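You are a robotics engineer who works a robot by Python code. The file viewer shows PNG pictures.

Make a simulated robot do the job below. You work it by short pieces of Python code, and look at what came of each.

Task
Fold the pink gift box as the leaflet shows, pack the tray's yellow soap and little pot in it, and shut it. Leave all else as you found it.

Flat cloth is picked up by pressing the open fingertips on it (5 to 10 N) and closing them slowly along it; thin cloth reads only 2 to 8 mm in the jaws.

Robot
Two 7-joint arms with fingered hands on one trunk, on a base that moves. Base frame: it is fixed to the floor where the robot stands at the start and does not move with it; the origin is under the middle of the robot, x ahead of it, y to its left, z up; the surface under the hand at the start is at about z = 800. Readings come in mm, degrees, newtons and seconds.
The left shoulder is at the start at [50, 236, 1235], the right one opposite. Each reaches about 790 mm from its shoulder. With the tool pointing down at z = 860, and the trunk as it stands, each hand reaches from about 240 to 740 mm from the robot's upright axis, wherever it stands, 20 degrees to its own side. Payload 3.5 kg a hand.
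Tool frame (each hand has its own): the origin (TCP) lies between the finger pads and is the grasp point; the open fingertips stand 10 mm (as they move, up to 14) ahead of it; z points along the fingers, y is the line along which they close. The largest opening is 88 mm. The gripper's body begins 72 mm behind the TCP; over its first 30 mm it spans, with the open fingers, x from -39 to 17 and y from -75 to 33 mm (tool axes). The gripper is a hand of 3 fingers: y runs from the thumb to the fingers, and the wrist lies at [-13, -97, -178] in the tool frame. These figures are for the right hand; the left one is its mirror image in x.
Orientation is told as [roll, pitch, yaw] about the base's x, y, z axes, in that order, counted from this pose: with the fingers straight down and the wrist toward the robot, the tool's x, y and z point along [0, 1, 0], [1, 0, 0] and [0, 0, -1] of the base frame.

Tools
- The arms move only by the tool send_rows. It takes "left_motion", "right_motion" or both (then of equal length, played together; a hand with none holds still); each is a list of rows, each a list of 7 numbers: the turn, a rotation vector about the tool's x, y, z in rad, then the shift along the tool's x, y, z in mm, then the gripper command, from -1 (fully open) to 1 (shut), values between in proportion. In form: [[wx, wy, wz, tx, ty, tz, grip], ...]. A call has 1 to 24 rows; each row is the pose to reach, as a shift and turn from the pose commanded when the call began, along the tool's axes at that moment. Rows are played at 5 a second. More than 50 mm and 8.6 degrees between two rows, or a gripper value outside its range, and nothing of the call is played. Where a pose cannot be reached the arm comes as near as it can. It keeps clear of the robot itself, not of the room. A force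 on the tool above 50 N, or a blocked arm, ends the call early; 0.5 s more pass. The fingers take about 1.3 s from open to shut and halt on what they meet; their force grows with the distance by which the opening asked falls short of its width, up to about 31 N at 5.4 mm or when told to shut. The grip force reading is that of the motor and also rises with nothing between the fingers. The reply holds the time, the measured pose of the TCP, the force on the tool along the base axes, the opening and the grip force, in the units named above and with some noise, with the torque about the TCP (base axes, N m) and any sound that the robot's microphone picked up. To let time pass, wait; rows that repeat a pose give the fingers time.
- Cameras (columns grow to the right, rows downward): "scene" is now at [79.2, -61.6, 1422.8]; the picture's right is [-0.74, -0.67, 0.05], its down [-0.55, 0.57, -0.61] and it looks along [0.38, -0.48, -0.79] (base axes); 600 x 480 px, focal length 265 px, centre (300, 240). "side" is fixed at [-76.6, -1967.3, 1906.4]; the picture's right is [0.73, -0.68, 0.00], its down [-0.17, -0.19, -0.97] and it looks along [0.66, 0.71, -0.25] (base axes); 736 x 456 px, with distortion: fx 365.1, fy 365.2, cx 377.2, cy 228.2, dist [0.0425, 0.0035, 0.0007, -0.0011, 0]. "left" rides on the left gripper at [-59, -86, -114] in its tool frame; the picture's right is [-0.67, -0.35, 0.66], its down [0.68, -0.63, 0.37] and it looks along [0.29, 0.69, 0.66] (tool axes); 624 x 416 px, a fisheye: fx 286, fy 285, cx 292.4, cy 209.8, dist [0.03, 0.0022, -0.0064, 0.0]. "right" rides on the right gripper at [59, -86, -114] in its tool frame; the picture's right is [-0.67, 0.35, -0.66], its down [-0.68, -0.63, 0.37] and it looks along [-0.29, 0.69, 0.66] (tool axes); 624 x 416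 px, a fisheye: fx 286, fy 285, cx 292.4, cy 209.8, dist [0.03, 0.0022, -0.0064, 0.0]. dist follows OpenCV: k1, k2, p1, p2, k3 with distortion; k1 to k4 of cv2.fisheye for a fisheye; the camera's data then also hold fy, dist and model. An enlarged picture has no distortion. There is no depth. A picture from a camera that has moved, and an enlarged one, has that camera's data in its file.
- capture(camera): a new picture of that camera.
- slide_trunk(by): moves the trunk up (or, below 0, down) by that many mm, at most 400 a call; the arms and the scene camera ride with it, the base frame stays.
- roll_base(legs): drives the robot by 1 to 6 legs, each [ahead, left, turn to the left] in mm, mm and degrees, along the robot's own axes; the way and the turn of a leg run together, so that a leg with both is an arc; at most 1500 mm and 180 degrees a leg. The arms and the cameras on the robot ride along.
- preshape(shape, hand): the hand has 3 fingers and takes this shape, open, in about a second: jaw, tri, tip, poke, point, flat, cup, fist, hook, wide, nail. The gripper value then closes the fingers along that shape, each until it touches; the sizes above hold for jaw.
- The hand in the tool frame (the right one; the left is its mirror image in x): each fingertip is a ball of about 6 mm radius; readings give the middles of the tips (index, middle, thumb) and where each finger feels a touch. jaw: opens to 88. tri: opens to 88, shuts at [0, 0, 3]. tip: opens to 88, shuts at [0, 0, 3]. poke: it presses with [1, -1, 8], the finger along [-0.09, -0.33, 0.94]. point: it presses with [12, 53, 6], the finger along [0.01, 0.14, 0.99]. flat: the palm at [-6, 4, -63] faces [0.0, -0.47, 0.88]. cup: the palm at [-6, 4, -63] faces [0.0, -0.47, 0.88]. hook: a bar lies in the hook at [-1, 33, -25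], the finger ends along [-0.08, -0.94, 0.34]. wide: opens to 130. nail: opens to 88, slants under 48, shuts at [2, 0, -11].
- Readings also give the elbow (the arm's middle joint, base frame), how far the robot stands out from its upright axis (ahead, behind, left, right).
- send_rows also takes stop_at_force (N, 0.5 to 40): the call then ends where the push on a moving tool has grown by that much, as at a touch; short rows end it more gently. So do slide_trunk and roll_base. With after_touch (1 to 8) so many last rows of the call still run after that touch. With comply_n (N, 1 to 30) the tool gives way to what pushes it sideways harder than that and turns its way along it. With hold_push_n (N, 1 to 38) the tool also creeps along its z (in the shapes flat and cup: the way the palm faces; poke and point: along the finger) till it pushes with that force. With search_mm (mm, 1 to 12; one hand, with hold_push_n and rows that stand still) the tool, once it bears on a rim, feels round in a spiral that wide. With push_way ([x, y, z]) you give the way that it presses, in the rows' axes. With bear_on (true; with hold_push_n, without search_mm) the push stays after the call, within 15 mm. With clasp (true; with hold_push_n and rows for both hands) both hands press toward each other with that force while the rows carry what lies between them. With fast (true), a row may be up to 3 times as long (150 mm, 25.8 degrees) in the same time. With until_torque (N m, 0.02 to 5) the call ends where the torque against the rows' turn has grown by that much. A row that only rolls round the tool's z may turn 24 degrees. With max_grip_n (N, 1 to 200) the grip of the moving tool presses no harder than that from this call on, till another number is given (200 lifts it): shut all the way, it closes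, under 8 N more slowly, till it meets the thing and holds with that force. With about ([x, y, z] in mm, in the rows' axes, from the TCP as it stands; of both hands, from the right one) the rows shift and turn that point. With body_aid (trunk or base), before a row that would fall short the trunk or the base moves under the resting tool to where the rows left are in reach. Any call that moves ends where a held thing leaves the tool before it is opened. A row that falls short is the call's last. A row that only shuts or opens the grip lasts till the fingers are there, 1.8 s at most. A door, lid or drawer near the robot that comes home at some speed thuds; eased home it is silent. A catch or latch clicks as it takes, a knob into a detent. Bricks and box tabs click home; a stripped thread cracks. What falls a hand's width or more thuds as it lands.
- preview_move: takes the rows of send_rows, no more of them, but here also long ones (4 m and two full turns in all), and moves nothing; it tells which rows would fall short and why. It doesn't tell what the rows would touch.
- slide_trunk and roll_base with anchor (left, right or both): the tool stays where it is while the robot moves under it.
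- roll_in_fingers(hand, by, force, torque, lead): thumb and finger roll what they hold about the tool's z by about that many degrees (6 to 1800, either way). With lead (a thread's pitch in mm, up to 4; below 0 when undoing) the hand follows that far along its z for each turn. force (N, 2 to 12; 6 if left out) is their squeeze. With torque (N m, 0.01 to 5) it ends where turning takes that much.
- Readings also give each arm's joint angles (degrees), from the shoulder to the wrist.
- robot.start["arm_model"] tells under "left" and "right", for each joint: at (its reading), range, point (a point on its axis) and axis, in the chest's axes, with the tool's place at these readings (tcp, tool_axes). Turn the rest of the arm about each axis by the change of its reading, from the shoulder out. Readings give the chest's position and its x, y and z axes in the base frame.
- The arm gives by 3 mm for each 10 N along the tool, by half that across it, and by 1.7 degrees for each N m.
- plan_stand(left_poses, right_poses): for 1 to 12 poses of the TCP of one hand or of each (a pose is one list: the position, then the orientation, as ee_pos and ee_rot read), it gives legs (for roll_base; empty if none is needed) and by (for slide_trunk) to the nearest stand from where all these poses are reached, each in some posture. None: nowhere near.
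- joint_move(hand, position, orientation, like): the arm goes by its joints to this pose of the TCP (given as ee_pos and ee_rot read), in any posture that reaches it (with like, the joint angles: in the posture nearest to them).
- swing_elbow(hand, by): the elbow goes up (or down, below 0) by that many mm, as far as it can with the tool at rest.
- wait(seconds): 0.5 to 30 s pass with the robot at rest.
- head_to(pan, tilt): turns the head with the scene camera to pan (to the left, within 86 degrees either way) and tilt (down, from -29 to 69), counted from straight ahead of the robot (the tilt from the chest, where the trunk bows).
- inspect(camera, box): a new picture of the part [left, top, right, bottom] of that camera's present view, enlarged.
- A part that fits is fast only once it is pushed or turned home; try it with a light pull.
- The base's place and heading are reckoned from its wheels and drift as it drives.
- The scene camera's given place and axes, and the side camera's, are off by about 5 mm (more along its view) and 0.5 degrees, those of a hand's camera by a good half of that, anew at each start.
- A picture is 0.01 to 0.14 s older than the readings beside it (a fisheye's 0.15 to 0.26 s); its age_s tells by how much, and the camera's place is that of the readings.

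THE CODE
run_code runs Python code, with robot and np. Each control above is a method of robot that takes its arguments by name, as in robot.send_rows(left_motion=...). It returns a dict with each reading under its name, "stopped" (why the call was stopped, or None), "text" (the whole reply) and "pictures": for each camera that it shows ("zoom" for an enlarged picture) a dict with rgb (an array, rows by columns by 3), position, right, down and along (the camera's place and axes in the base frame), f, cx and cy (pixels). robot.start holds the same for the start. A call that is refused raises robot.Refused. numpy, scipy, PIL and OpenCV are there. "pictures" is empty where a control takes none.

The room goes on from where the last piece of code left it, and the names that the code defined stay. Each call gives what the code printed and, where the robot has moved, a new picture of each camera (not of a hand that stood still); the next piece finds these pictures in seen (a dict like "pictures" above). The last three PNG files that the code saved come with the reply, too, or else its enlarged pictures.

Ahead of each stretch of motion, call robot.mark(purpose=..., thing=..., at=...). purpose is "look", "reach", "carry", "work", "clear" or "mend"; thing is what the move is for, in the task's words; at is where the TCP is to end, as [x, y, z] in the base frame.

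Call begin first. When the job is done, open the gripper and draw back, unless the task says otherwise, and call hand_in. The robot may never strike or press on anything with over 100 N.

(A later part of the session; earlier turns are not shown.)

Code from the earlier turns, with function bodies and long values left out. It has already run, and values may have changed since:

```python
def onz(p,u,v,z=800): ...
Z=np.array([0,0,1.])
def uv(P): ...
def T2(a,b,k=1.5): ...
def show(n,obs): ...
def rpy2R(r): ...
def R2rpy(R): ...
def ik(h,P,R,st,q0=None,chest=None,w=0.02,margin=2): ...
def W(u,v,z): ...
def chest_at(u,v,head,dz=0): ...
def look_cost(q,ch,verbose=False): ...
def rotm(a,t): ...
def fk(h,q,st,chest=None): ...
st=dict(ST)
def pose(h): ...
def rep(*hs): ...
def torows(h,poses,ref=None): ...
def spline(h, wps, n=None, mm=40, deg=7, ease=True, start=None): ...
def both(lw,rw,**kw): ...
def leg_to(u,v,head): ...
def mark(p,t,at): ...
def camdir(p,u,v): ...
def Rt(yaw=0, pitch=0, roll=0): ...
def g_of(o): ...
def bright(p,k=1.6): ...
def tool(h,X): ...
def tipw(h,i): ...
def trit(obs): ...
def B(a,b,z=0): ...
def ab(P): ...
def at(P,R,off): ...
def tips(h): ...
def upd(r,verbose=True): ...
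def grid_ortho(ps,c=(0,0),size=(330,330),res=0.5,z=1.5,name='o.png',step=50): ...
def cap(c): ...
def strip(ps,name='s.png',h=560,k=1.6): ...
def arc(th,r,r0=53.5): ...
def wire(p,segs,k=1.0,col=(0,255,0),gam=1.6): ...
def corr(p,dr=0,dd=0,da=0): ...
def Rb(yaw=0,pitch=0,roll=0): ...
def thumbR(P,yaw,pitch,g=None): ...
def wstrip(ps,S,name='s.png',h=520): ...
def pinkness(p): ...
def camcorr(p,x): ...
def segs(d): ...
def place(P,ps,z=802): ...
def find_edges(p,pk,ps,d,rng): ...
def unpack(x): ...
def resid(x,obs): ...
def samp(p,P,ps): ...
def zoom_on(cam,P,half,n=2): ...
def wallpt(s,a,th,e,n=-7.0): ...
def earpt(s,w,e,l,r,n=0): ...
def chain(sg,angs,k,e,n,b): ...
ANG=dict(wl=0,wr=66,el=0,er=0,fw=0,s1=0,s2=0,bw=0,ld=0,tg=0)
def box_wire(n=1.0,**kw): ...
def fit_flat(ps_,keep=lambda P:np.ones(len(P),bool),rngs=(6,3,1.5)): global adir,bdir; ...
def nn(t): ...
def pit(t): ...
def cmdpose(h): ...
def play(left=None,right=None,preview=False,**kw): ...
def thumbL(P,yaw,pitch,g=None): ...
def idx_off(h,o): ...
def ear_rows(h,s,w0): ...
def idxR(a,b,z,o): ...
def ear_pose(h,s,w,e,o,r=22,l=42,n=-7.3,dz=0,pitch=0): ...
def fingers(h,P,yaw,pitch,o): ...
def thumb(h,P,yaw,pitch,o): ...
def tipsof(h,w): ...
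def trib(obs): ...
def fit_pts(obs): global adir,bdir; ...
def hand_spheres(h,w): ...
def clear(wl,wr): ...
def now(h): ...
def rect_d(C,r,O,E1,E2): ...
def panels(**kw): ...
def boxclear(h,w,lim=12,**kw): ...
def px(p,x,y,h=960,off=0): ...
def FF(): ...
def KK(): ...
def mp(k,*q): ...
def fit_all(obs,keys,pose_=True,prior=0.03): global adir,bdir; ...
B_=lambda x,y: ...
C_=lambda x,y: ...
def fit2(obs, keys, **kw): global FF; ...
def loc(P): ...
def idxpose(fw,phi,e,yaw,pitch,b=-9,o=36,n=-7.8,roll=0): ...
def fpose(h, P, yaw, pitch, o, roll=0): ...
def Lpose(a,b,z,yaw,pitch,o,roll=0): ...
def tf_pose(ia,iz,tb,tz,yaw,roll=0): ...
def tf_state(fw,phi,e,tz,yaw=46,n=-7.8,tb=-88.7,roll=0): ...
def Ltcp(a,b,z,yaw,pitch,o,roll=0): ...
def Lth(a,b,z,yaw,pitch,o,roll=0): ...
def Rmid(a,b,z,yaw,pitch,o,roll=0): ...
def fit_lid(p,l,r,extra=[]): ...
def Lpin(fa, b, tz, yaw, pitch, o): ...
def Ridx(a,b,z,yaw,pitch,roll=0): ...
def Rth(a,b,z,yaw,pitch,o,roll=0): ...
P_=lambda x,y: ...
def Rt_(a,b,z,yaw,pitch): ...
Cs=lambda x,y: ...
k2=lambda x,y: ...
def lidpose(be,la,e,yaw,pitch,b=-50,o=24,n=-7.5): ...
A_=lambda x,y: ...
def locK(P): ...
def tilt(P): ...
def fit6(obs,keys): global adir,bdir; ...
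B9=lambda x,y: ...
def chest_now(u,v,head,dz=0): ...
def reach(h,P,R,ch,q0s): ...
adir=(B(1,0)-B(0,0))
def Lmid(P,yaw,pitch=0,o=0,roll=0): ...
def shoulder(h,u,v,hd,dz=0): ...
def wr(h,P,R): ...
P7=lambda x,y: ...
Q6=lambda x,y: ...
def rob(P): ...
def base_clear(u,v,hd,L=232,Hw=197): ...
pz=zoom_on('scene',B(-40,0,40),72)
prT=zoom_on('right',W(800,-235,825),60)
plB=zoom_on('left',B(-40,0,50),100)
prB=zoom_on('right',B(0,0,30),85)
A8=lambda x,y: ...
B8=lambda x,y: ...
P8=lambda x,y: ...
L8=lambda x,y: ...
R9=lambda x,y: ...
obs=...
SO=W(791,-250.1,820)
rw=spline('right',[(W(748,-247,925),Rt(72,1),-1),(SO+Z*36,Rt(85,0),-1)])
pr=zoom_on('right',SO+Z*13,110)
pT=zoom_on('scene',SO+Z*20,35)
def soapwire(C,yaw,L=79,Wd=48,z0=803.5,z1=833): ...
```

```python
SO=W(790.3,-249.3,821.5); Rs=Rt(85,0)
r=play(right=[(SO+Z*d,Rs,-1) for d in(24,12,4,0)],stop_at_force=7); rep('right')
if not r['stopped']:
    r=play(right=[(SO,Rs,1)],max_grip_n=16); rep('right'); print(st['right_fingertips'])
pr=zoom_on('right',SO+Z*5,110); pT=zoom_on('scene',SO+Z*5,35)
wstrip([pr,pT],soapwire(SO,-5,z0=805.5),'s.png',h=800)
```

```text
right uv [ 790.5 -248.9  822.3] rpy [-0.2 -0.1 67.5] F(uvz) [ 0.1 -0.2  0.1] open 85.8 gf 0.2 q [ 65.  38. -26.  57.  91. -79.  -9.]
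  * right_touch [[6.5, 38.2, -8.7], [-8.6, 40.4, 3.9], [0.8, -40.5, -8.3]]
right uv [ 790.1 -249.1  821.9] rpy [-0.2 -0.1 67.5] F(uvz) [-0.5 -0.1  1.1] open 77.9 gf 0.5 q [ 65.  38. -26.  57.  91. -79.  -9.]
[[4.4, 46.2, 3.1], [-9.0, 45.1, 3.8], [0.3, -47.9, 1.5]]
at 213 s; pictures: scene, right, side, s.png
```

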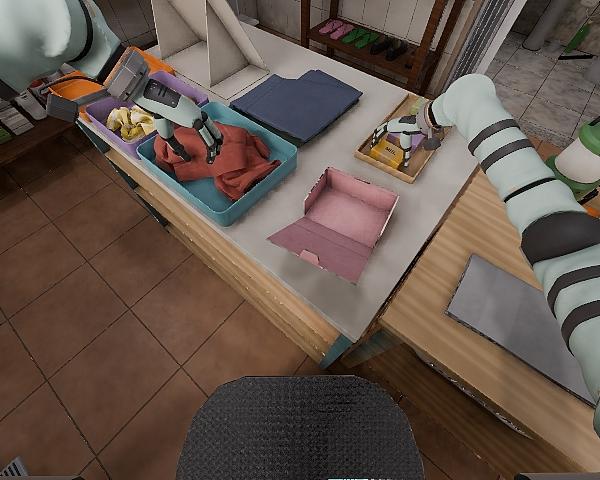

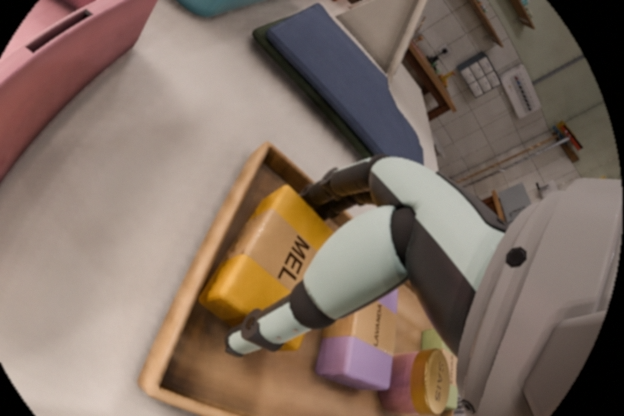

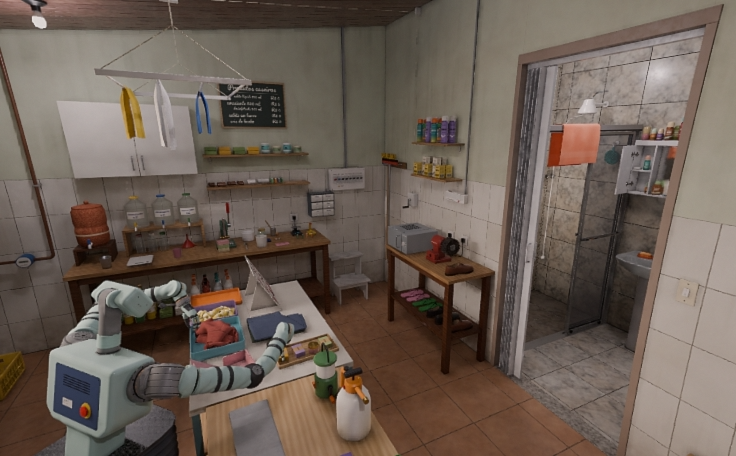

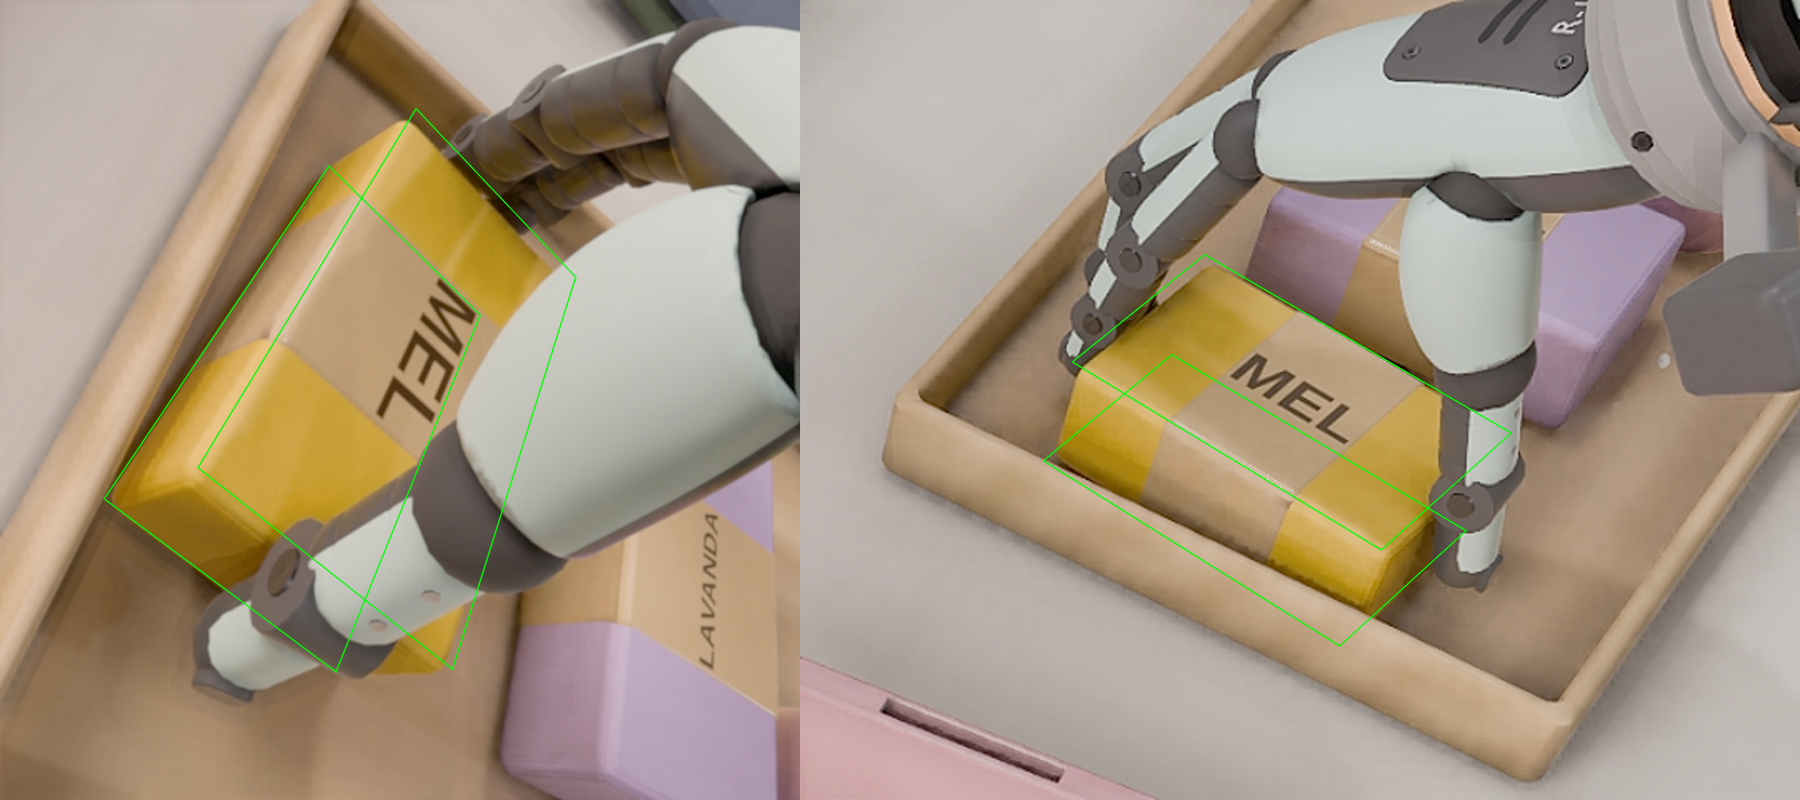

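```python
print(r['text'][:1500])
c=robot.capture(camera='right'); print({k:v for k,v in c.items() if k not in('pictures','text')}); print(c['text'][:800])
```

```text
clock: 213.5
left_ee_pos: [370.0, -182.1, 975.8]
left_ee_rot: [0.1, -0.1, -68.5]
left_wrist_force: [-0.4, -0.8, -0.6]
left_torque: [-0.02, 0.01, -0.02]
left_opening: 25.3
left_grip_force: 0.1
left_shape: jaw
left_fingertips: [[-4.4, 18.3, 2.2], [8.5, 17.4, 3.1], [0.8, -18.7, 1.6]]
left_joint angles: [83.7, 68.6, -56.9, 96.6, 143.6, -84.8, -22.5]
left_elbow: [72.6, -2.9, 1114.5]
right_ee_pos: [679.4, -474.0, 821.9]
right_ee_rot: [-0.2, -0.1, 67.5]
right_wrist_force: [-0.5, 0.0, 1.1]
right_torque: [0.05, -0.02, 0.0]
right_opening: 77.9
right_grip_force: 0.5
right_shape: jaw
right_fingertips: [[4.4, 46.2, 3.1], [-9.0, 45.1, 3.8], [0.3, -47.9, 1.5]]
right_touch: [[6.5, 38.2, -8.7], [-8.6, 40.4, 3.9], [0.8, -40.5, -8.3]]
right_joint angles: [64.9, 37.7, -25.7, 57.1, 90.7, -78.7, -9.0]
right_elbow: [413.8, -729.4, 975.9]
right joints allow a turn about the tool's z of: [130.0, -20.0]
trunk travel left (down, up): [-175.0, 279.0]
robot x, y, heading: [-39.7, -530.3, 22.7]
stands out: [744.0, 261.0, 516.0, 429.0]
chest position: [-7.2, -519.3, 1095.3]
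chest axes: [[0.9025, 0.3769, -0.2085], [-0.3854, 0.9227, -0.0002], [0.1923, 0.0805, 0.978]]
head pan, tilt: [-0.1, 48.0]
{'stopped': None, 'taken': ''}
taken
at 213 s; pictures: none, as the robot has not moved
```

```python
mark('carry','yellow soap',B(18,-20.5,20))
r=play(right=[(SO+Z*d,Rs,1) for d in(0,3,8)],max_grip_n=16); rep('right'); print(st['right_fingertips'])
pr=zoom_on('right',SO+Z*12,110); pT=zoom_on('scene',SO+Z*10,35)
wstrip([pr,pT],soapwire(SO,-5,z0=805.5+8,z1=841),'s.png',h=800)
```

```text
* right_touch [[5.4, 39.8, -3.4], [-10.1, 41.0, 2.7], [1.0, -39.4, -8.8]]
right uv [ 790.6 -250.3  827.2] rpy [ 0.3 -0.2 67.6] F(uvz) [-0.3 -0.2 -0.8] open 76.3 gf 15.9 q [ 66.  38. -25.  57.  92. -80.  -9.]
[[5.4, 43.7, 2.7], [-10.0, 44.3, 3.8], [-0.6, -43.6, 3.0]]
at 215 s; pictures: scene, right, side, s.png
```

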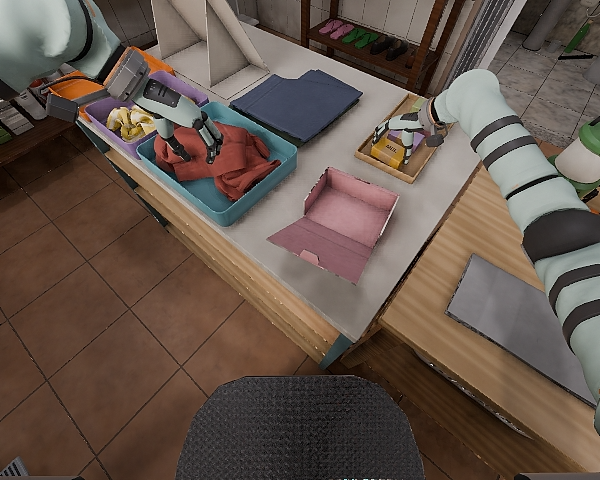

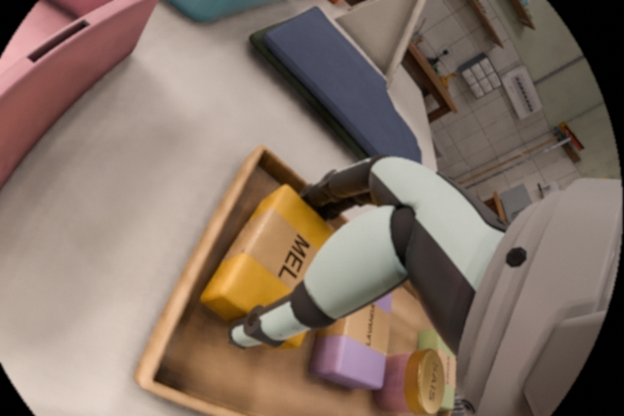

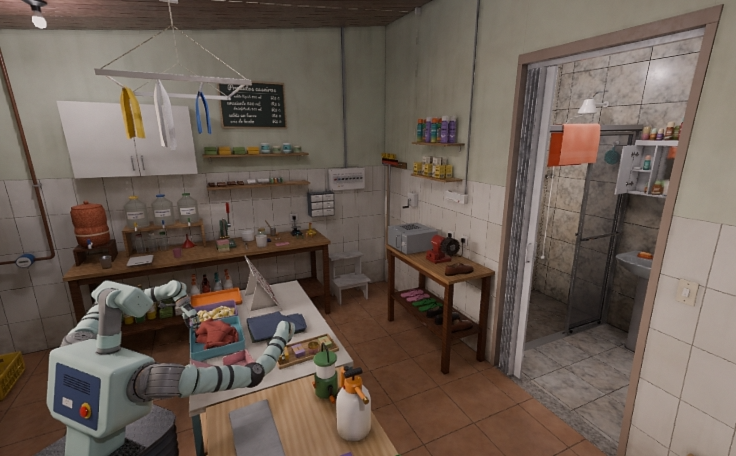

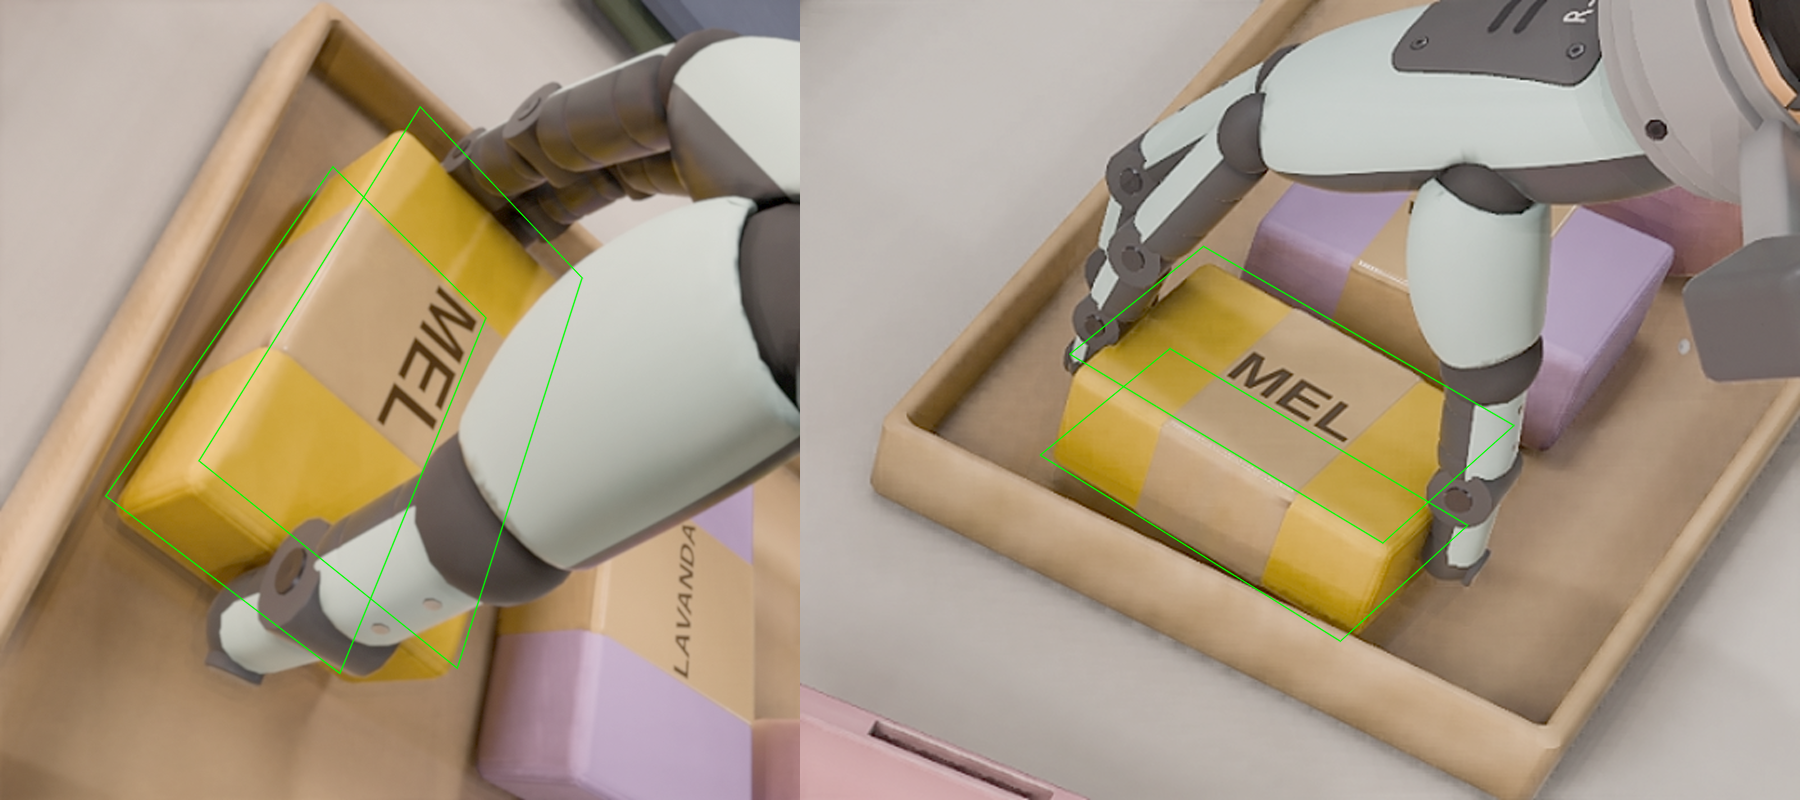

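```python
SP=B(18,-20,19.5); Rp=Rb(90,0)
rw=spline('right',[(SO+Z*38,Rs,1),(W(750,-254,890),Rt(89),1),(B(60,-19,95),Rb(87),1),(SP+Z*52,Rp,1)],mm=32)
for w in rw: print(ab(w[0]).round(),end=' ')
r=play(right=rw); rep('right'); print(uv(st['right_elbow']))
pr=zoom_on('right',B(10,-10,40),170); pz=zoom_on('scene',B(0,0,40),55)
wstrip([pr,pz],box_wire(0)+soapwire(SP,10.3,z0=803,z1=803.1),'s.png',h=800)
```

```text
[199. -18.  49.] [195. -16.  69.] [170. -15.  86.] [143. -15.  91.] [113. -16.  93.] [ 83. -18.  95.] [ 57. -19.  95.] [ 36. -20.  85.] [ 18. -20.  72.]   * right_touch [[5.7, 40.1, -4.3], [-9.9, 40.1, 3.2], [0.1, -40.4, -9.0]]
right uv [ 611.7 -285.6  873.2] rpy [ 0.1  0.2 82.8] F(uvz) [-0.4  0.3 -1.9] open 76.0 gf 15.9 q [ 53.  48. -28. 106.  98. -91.  17.]
[ 612.3 -650.3  955.5]
at 217 s; pictures: scene, right, side, s.png
```

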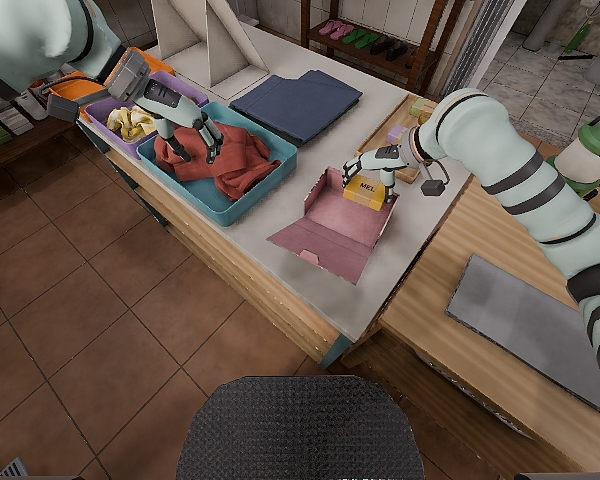

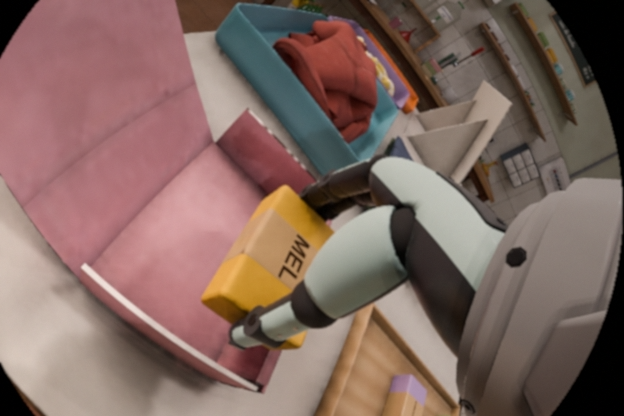

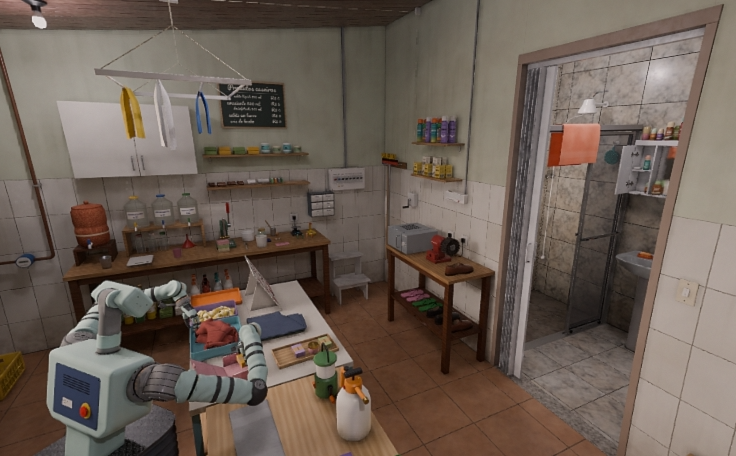

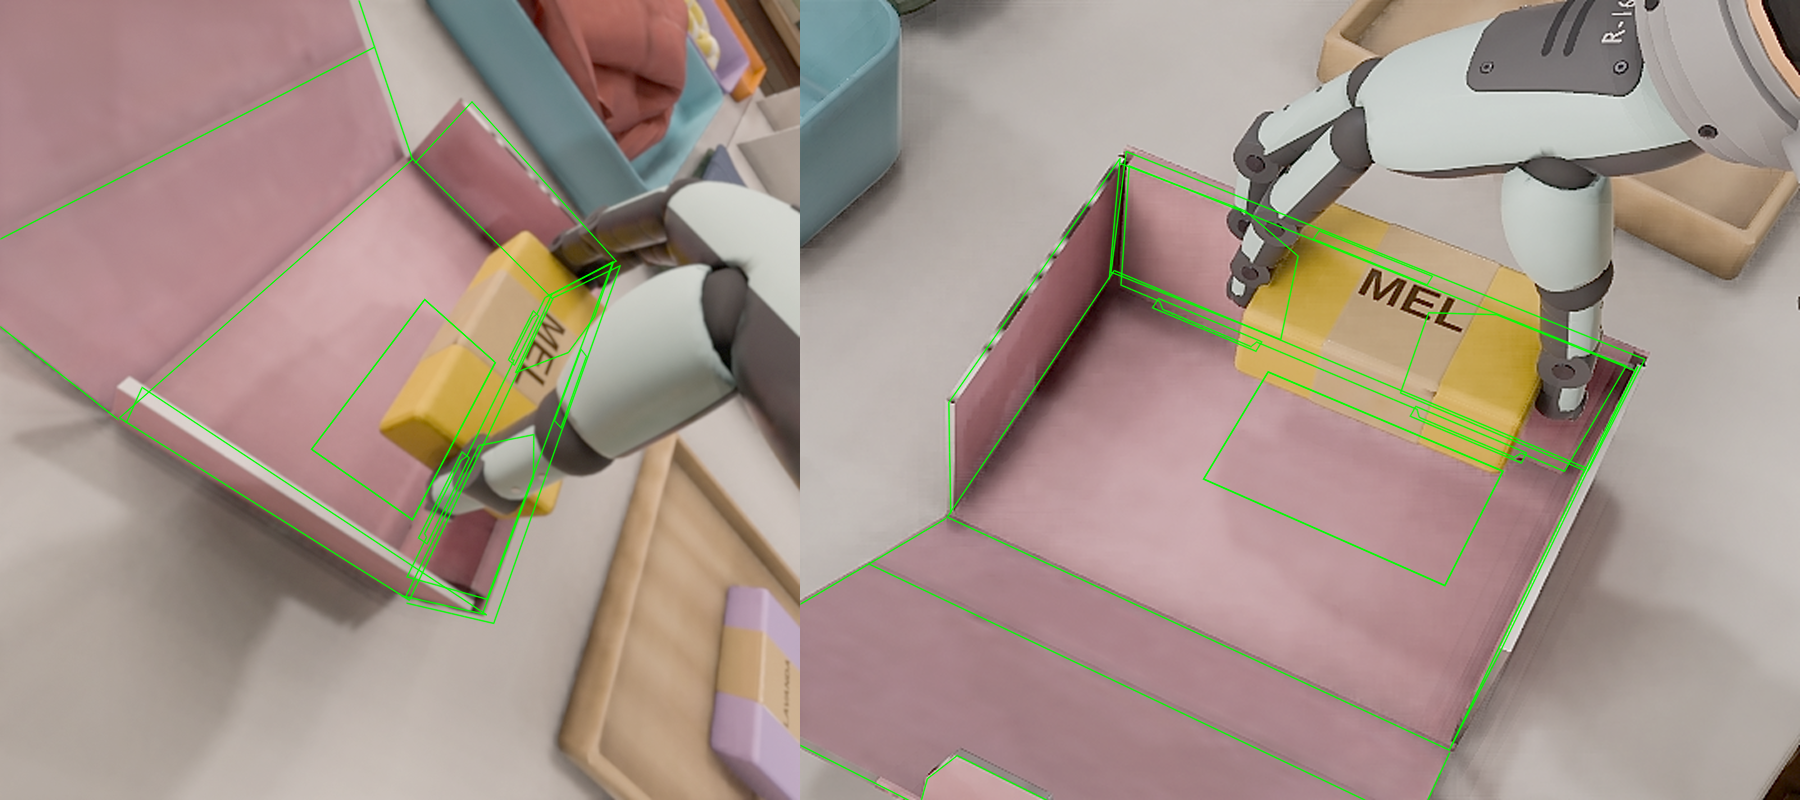

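```python
SP=B(16.5,-20,19.5)
r=play(right=[(SP+Z*d,Rp,1) for d in(42,28,16,8)]); rep('right')
r=play(right=[(SP+Z*d,Rp,1) for d in(5,2.5,0,-2,-4,-5.5)],stop_at_force=3); rep('right'); print(ab(st['right_ee_pos']),uv(st['right_elbow']))
pr=zoom_on('right',B(10,-10,20),170); pz=zoom_on('scene',B(0,0,40),55)
strip([pr,pz],'s.png',h=800,k=1.3)
```

```text
* right_touch [[4.6, 40.1, -4.5], [-10.2, 39.6, 2.8], [0.8, -40.1, -9.2]]
right uv [ 609.7 -284.1  829.1] rpy [ 0.2  0.2 82.8] F(uvz) [ 0.4  0.  -0.7] open 75.9 gf 16.1 q [ 48.  44. -28. 104.  92. -87.  12.]
STOPPED: stopped in row 5 (right hand): the force on the tool changed by as much as was asked; the commanded pose now lies on the row's line, as far along as the tool got
  * right_touch [[4.9, 40.2, -4.1], [-9.1, 40.1, 3.9], [1.1, -40.2, -9.6]]
right uv [ 613.2 -282.1  821.6] rpy [-0.3 -0.2 82.8] F(uvz) [-0.4 -0.   0. ] open 76.5 gf 16.1 q [ 48.  44. -28. 103.  91. -86.  10.]
[ 19.1 -18.   21.1] [ 592.5 -648.7  923.6]
at 220 s; pictures: scene, right, side, s.png
```

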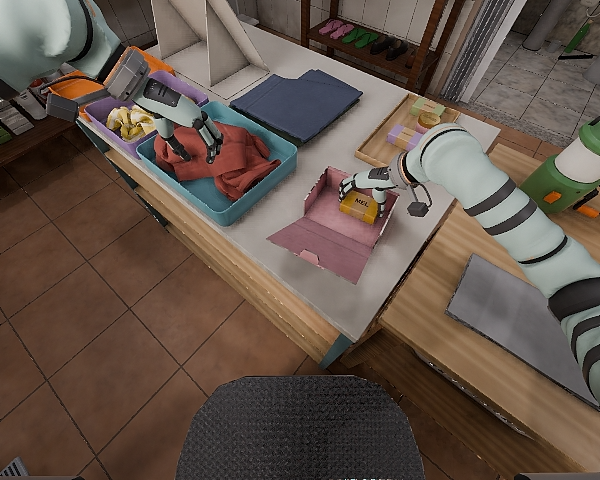

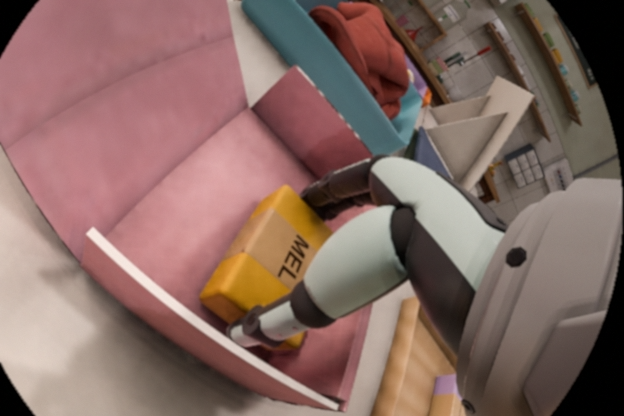

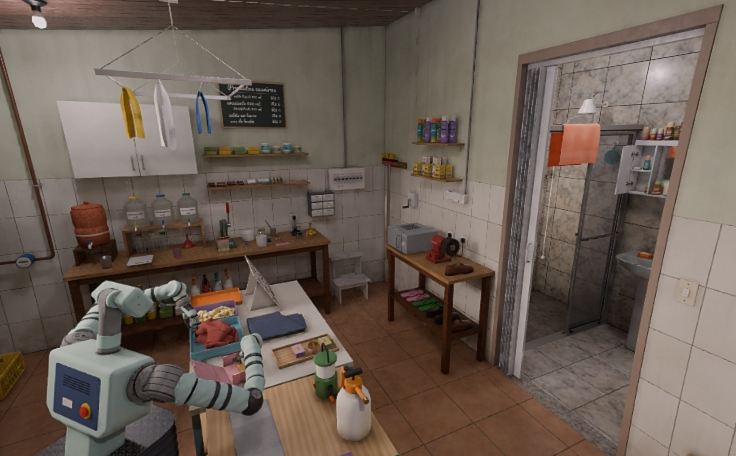

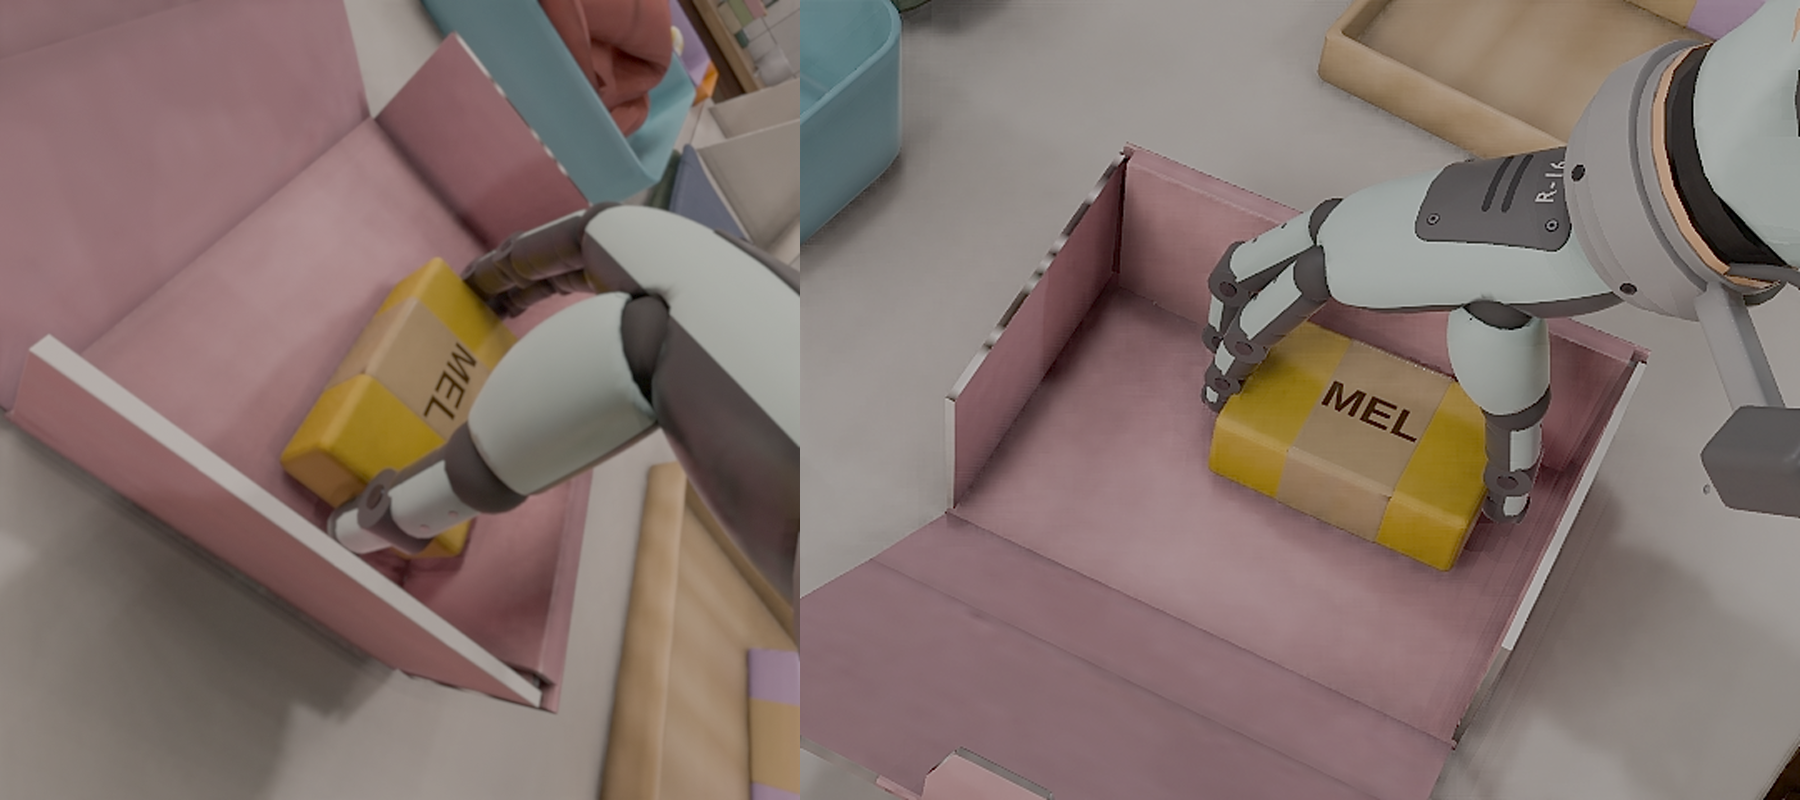

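```python
pT=zoom_on('scene',W(940,-270,830),30); pS=zoom_on('side',W(940,-270,830),16)
strip([pT],'s.png',h=960,k=1.4); strip([pS],'s2.png',h=700,k=1.4); print(pT['rgb'].shape)
```

```text
(480, 600, 3)
at 220 s; pictures: s.png, s2.png
```

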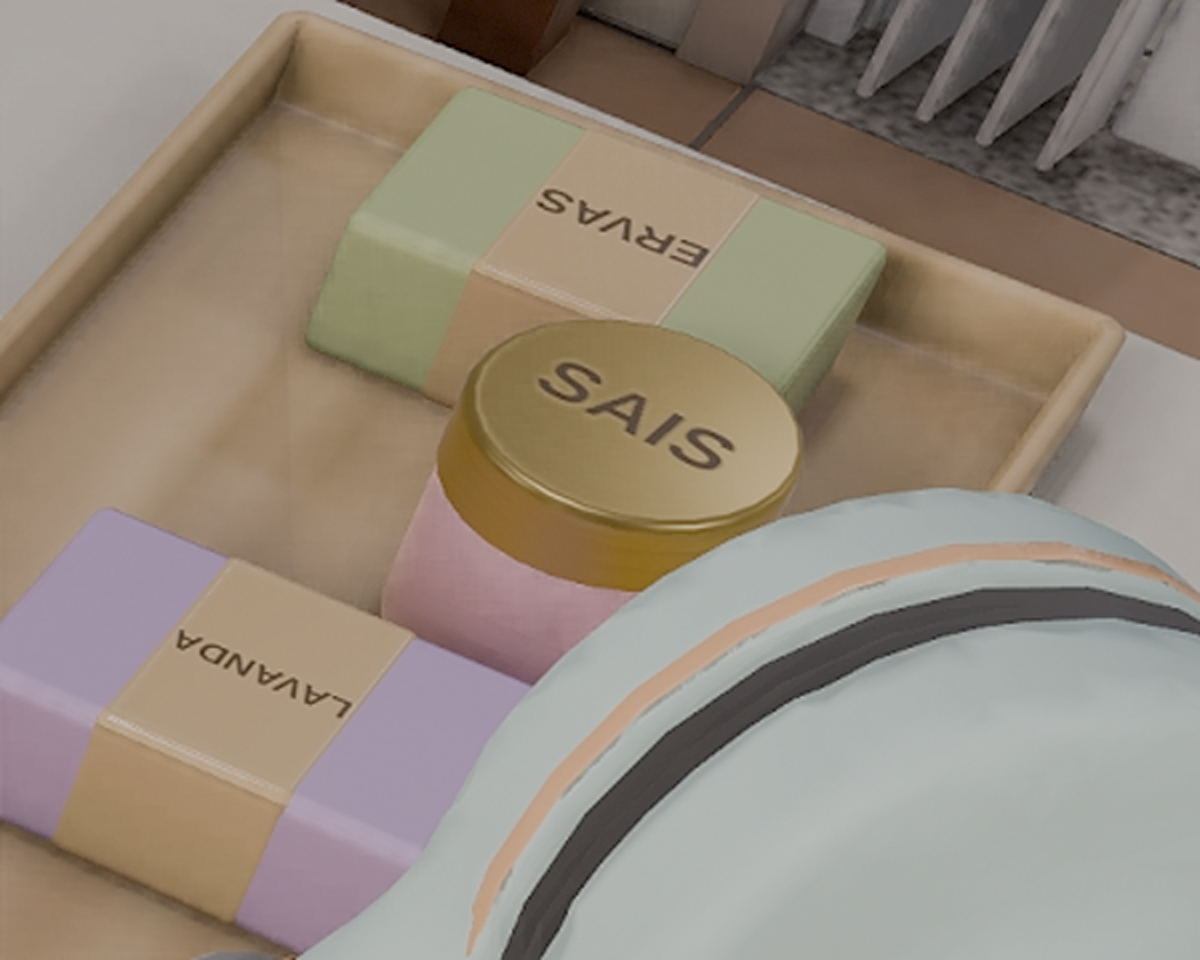

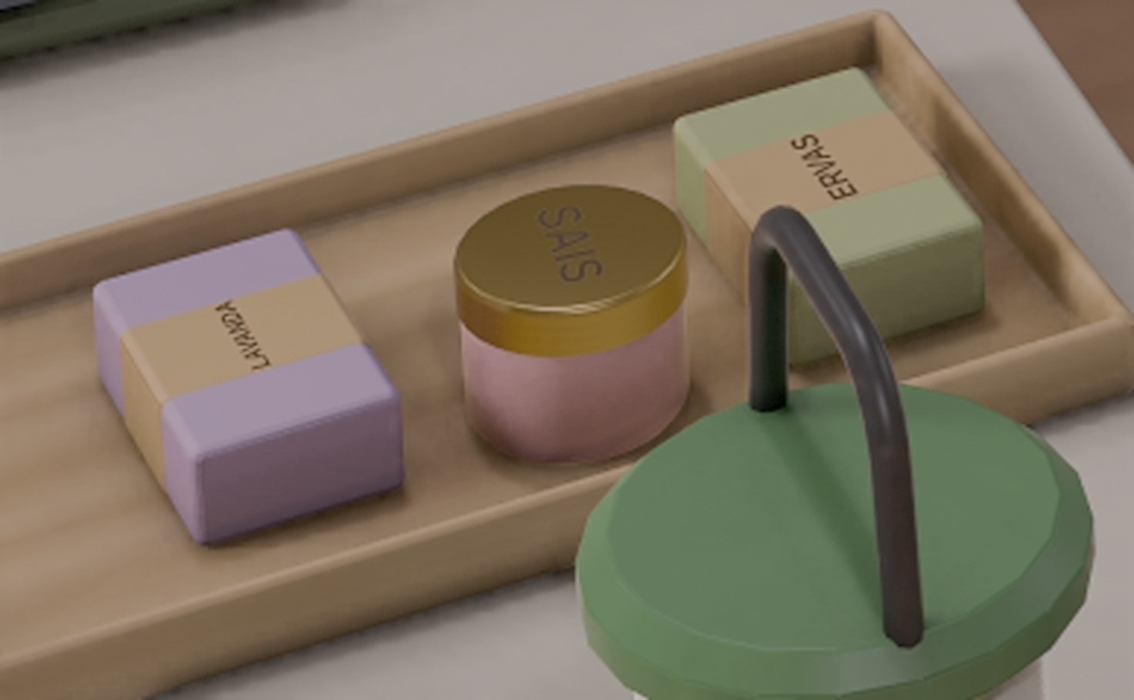

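```python
for z in(845,847,849): print('pot',uv(onz(pT,*px(pT,635,422),z)))
print('rim',[uv(onz(pT,*px(pT,*q),846.5))[:2] for q in[(468,395),(803,455),(600,320),(660,528)]])
print('green',[uv(onz(pT,*px(pT,*q),832))[:2] for q in[(353,218),(473,268),(885,248)]],'lav',[uv(onz(pT,*px(pT,*q),832))[:2] for q in[(108,508),(415,637),(528,685)]])
print('pot base left',uv(onz(pT,*px(pT,382,610),808)))
PO=onz(pT,*px(pT,635,422),847); PO[2]=832
for yaw,pitch in[(33,0),(33,5),(33,9),(25,5),(40,5)]:
    R=Rt(yaw,pitch); print(yaw,pitch,round(np.linalg.norm(wr('right',PO,R)-fk('right',np.array(st['right_joint angles']),st)[2][1])))
    w=spline('right',[(B(18,-21,80),Rb(90),g_of(84)),(W(760,-275,915),Rt(65,3),g_of(76)),(PO+Z*50,R,g_of(70)),(PO,R,g_of(70))])
    t=play(right=w,preview=True)
```

```text
pot [ 947.1 -272.9  845. ]
pot [ 943.9 -273.5  847. ]
pot [ 940.8 -274.1  849. ]
rim [array([ 933.7, -249.4]), array([ 954.3, -297.8]), array([ 965.3, -257.1]), array([ 922.9, -288.2])]
green [array([ 987.3, -206.5]), array([ 987.9, -229. ]), array([1038.5, -281. ])] lav [array([ 891.6, -212.4]), array([ 894.9, -266.1]), array([ 896. , -285.4])]
pot base left [ 931.4 -251.2  808. ]
33 0 618
right hand would fall short: row 13, 14, 15, 16 (row 13: the arm is stretched; short by 10.0 mm and 2.0 degrees; the last pose is in reach with the trunk moved by -150.0 mm; with body_aid the robot looks for a place from which the rows are in reach)
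33 5 605
right hand would fall short: row 14, 15, 16 (row 14: the arm is stretched; short by 5.0 mm and 2.0 degrees; the last pose is in reach with the trunk moved by -100.0 mm; with body_aid the robot looks for a place from which the rows are in reach)
33 9 595
every row is in reach
25 5 604
right hand would fall short: row 14, 15 (row 14: the arm is stretched; short by 9.0 mm and 1.0 degrees; the last pose is in reach with the trunk moved by -100.0 mm; with body_aid the robot looks for a place from which the rows are in reach)
40 5 608
right hand would fall short: row 14, 15, 16 (row 14: the arm is stretched; short by 12.0 mm and 3.0 degrees; the last pose is in reach with the trunk moved by -100.0 mm; with body_aid the robot looks for a place from which the rows are in reach)
at 220 s; pictures: scene, side
```

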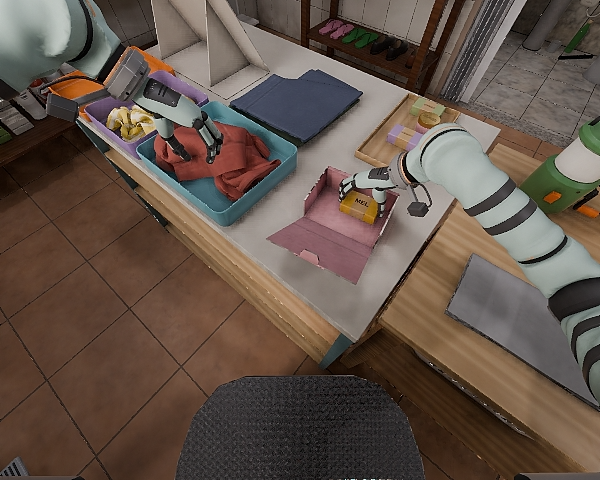

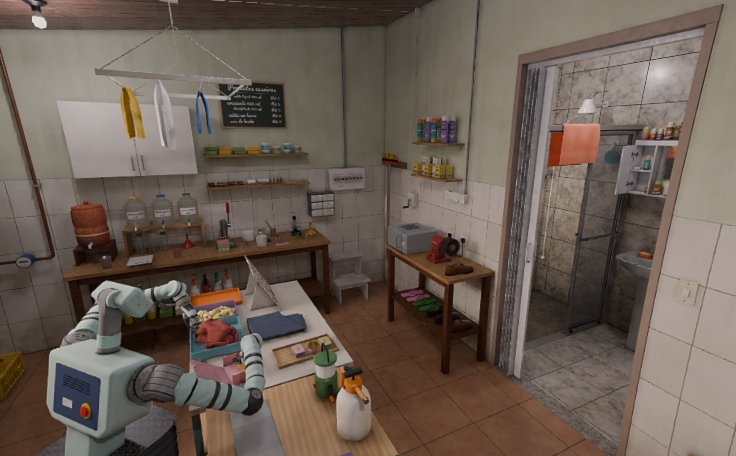

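```python
PO[2]=838; Rq=Rt(33,12)
S1=B(18.5,-20.5,18.8)
r=play(right=[(S1,Rp,1)]); rep('right')
mark('clear','yellow soap',S1+Z*60)
r=play(right=[(S1,Rp,g_of(85))]); rep('right'); print(st['right_touch'])
pr=zoom_on('right',B(10,-10,20),170); pz=zoom_on('scene',B(0,0,40),55)
strip([pr,pz],'s.png',h=700,k=1.3)
rw=spline('right',[(S1+Z*30,Rp,g_of(85)),(S1+Z*66+adir*6,Rb(87),g_of(85)),(W(770,-278,915),Rt(64,7),g_of(74)),(W(905,-278,895),Rt(38,12),g_of(66)),(PO+Z*33,Rq,g_of(66))],mm=40,deg=7.5)
print(len(rw)); t=play(right=rw,preview=True)
```

```text
* right_touch [[4.7, 39.8, -3.4], [-9.3, 39.8, 5.1], [1.0, -39.7, -9.2]]
right uv [ 612.6 -285.4  820.5] rpy [ 0.2 -0.1 83.1] F(uvz) [0.3 0.6 2. ] open 76.5 gf 15.7 q [ 47.  44. -28. 103.  92. -86.  10.]
  * right_touch [[6.1, 37.9, -9.2], None, [0.8, -41.8, -9.2]]
right uv [ 613.2 -284.8  819.9] rpy [ 0.  -0.1 82.7] F(uvz) [-1.4  2.   5. ] open 80.4 gf 0.1 q [ 47.  44. -28. 103.  91. -86.  10.]
[[6.1, 37.9, -9.2], None, [0.8, -41.8, -9.2]]
12
every row is in reach
at 221 s; pictures: scene, right, side, s.png
```

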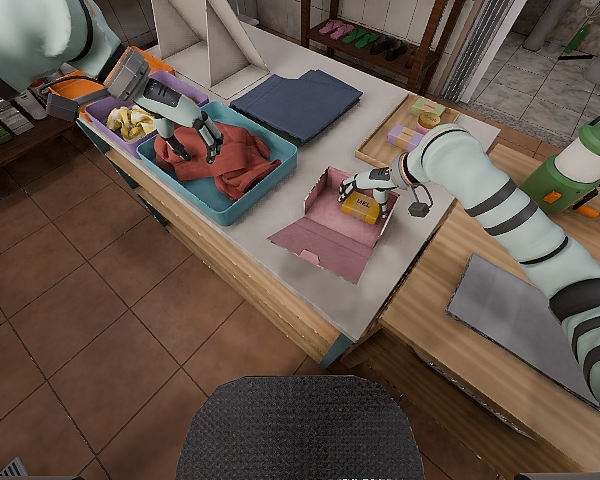

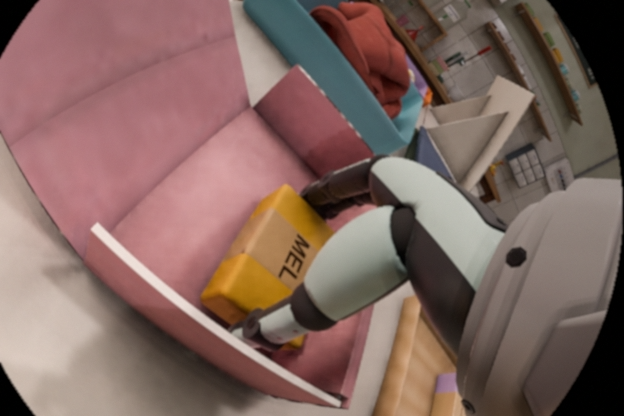

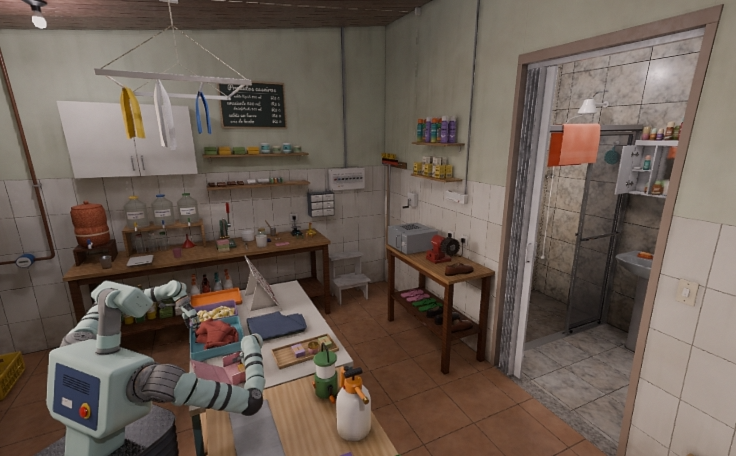

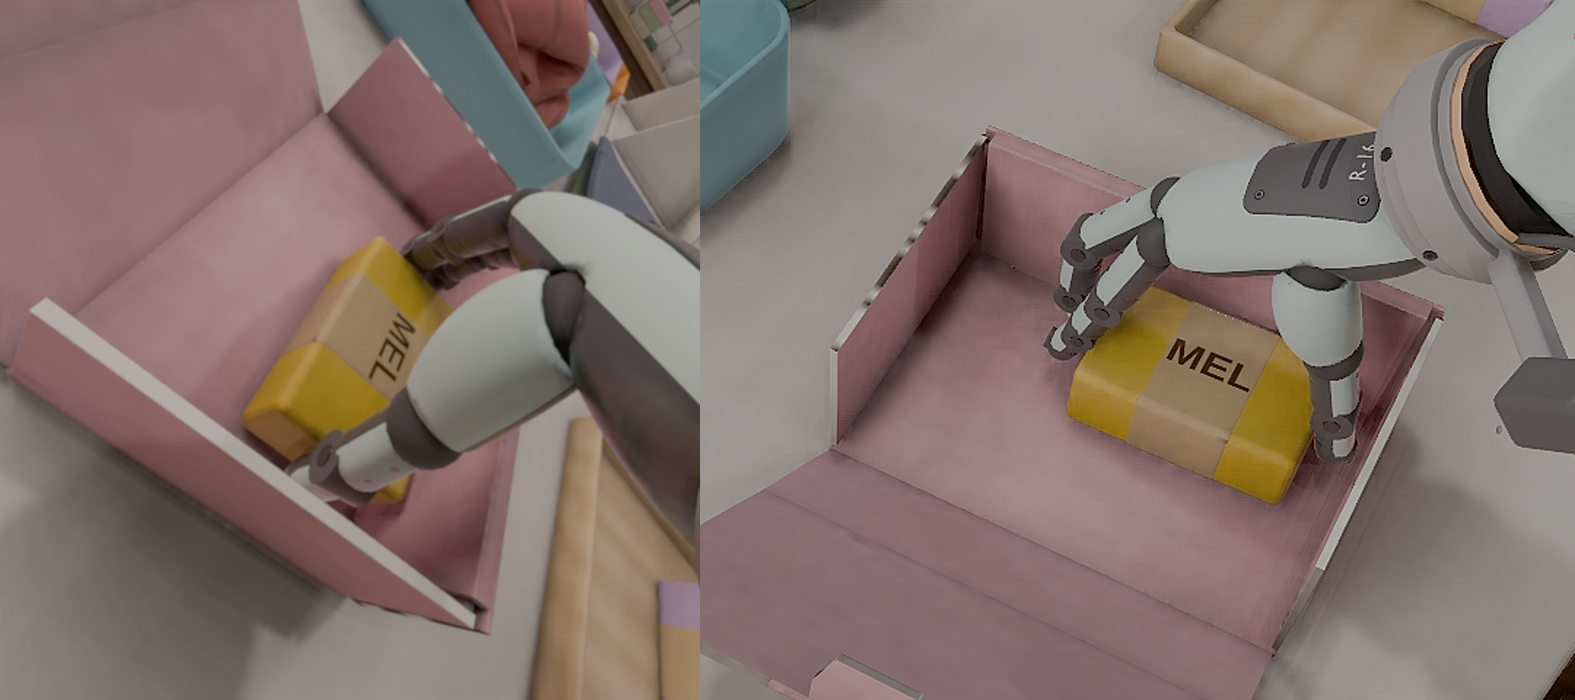

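```python
r=play(right=[(S1+Z*d,Rp,-1) for d in(2,6,14,28)]); rep('right'); print(st['right_touch'])
pz=zoom_on('scene',B(0,0,40),55); strip([pz],'s.png',h=600,k=1.3)
```

```text
right uv [ 611.9 -286.   845.1] rpy [ 0.1  0.3 82.7] F(uvz) [ 0.3 -0.4  0.5] open 81.3 gf 0.0 q [ 50.  46. -28. 105.  95. -88.  14.]
None
at 222 s; pictures: scene, right, side, s.png
```

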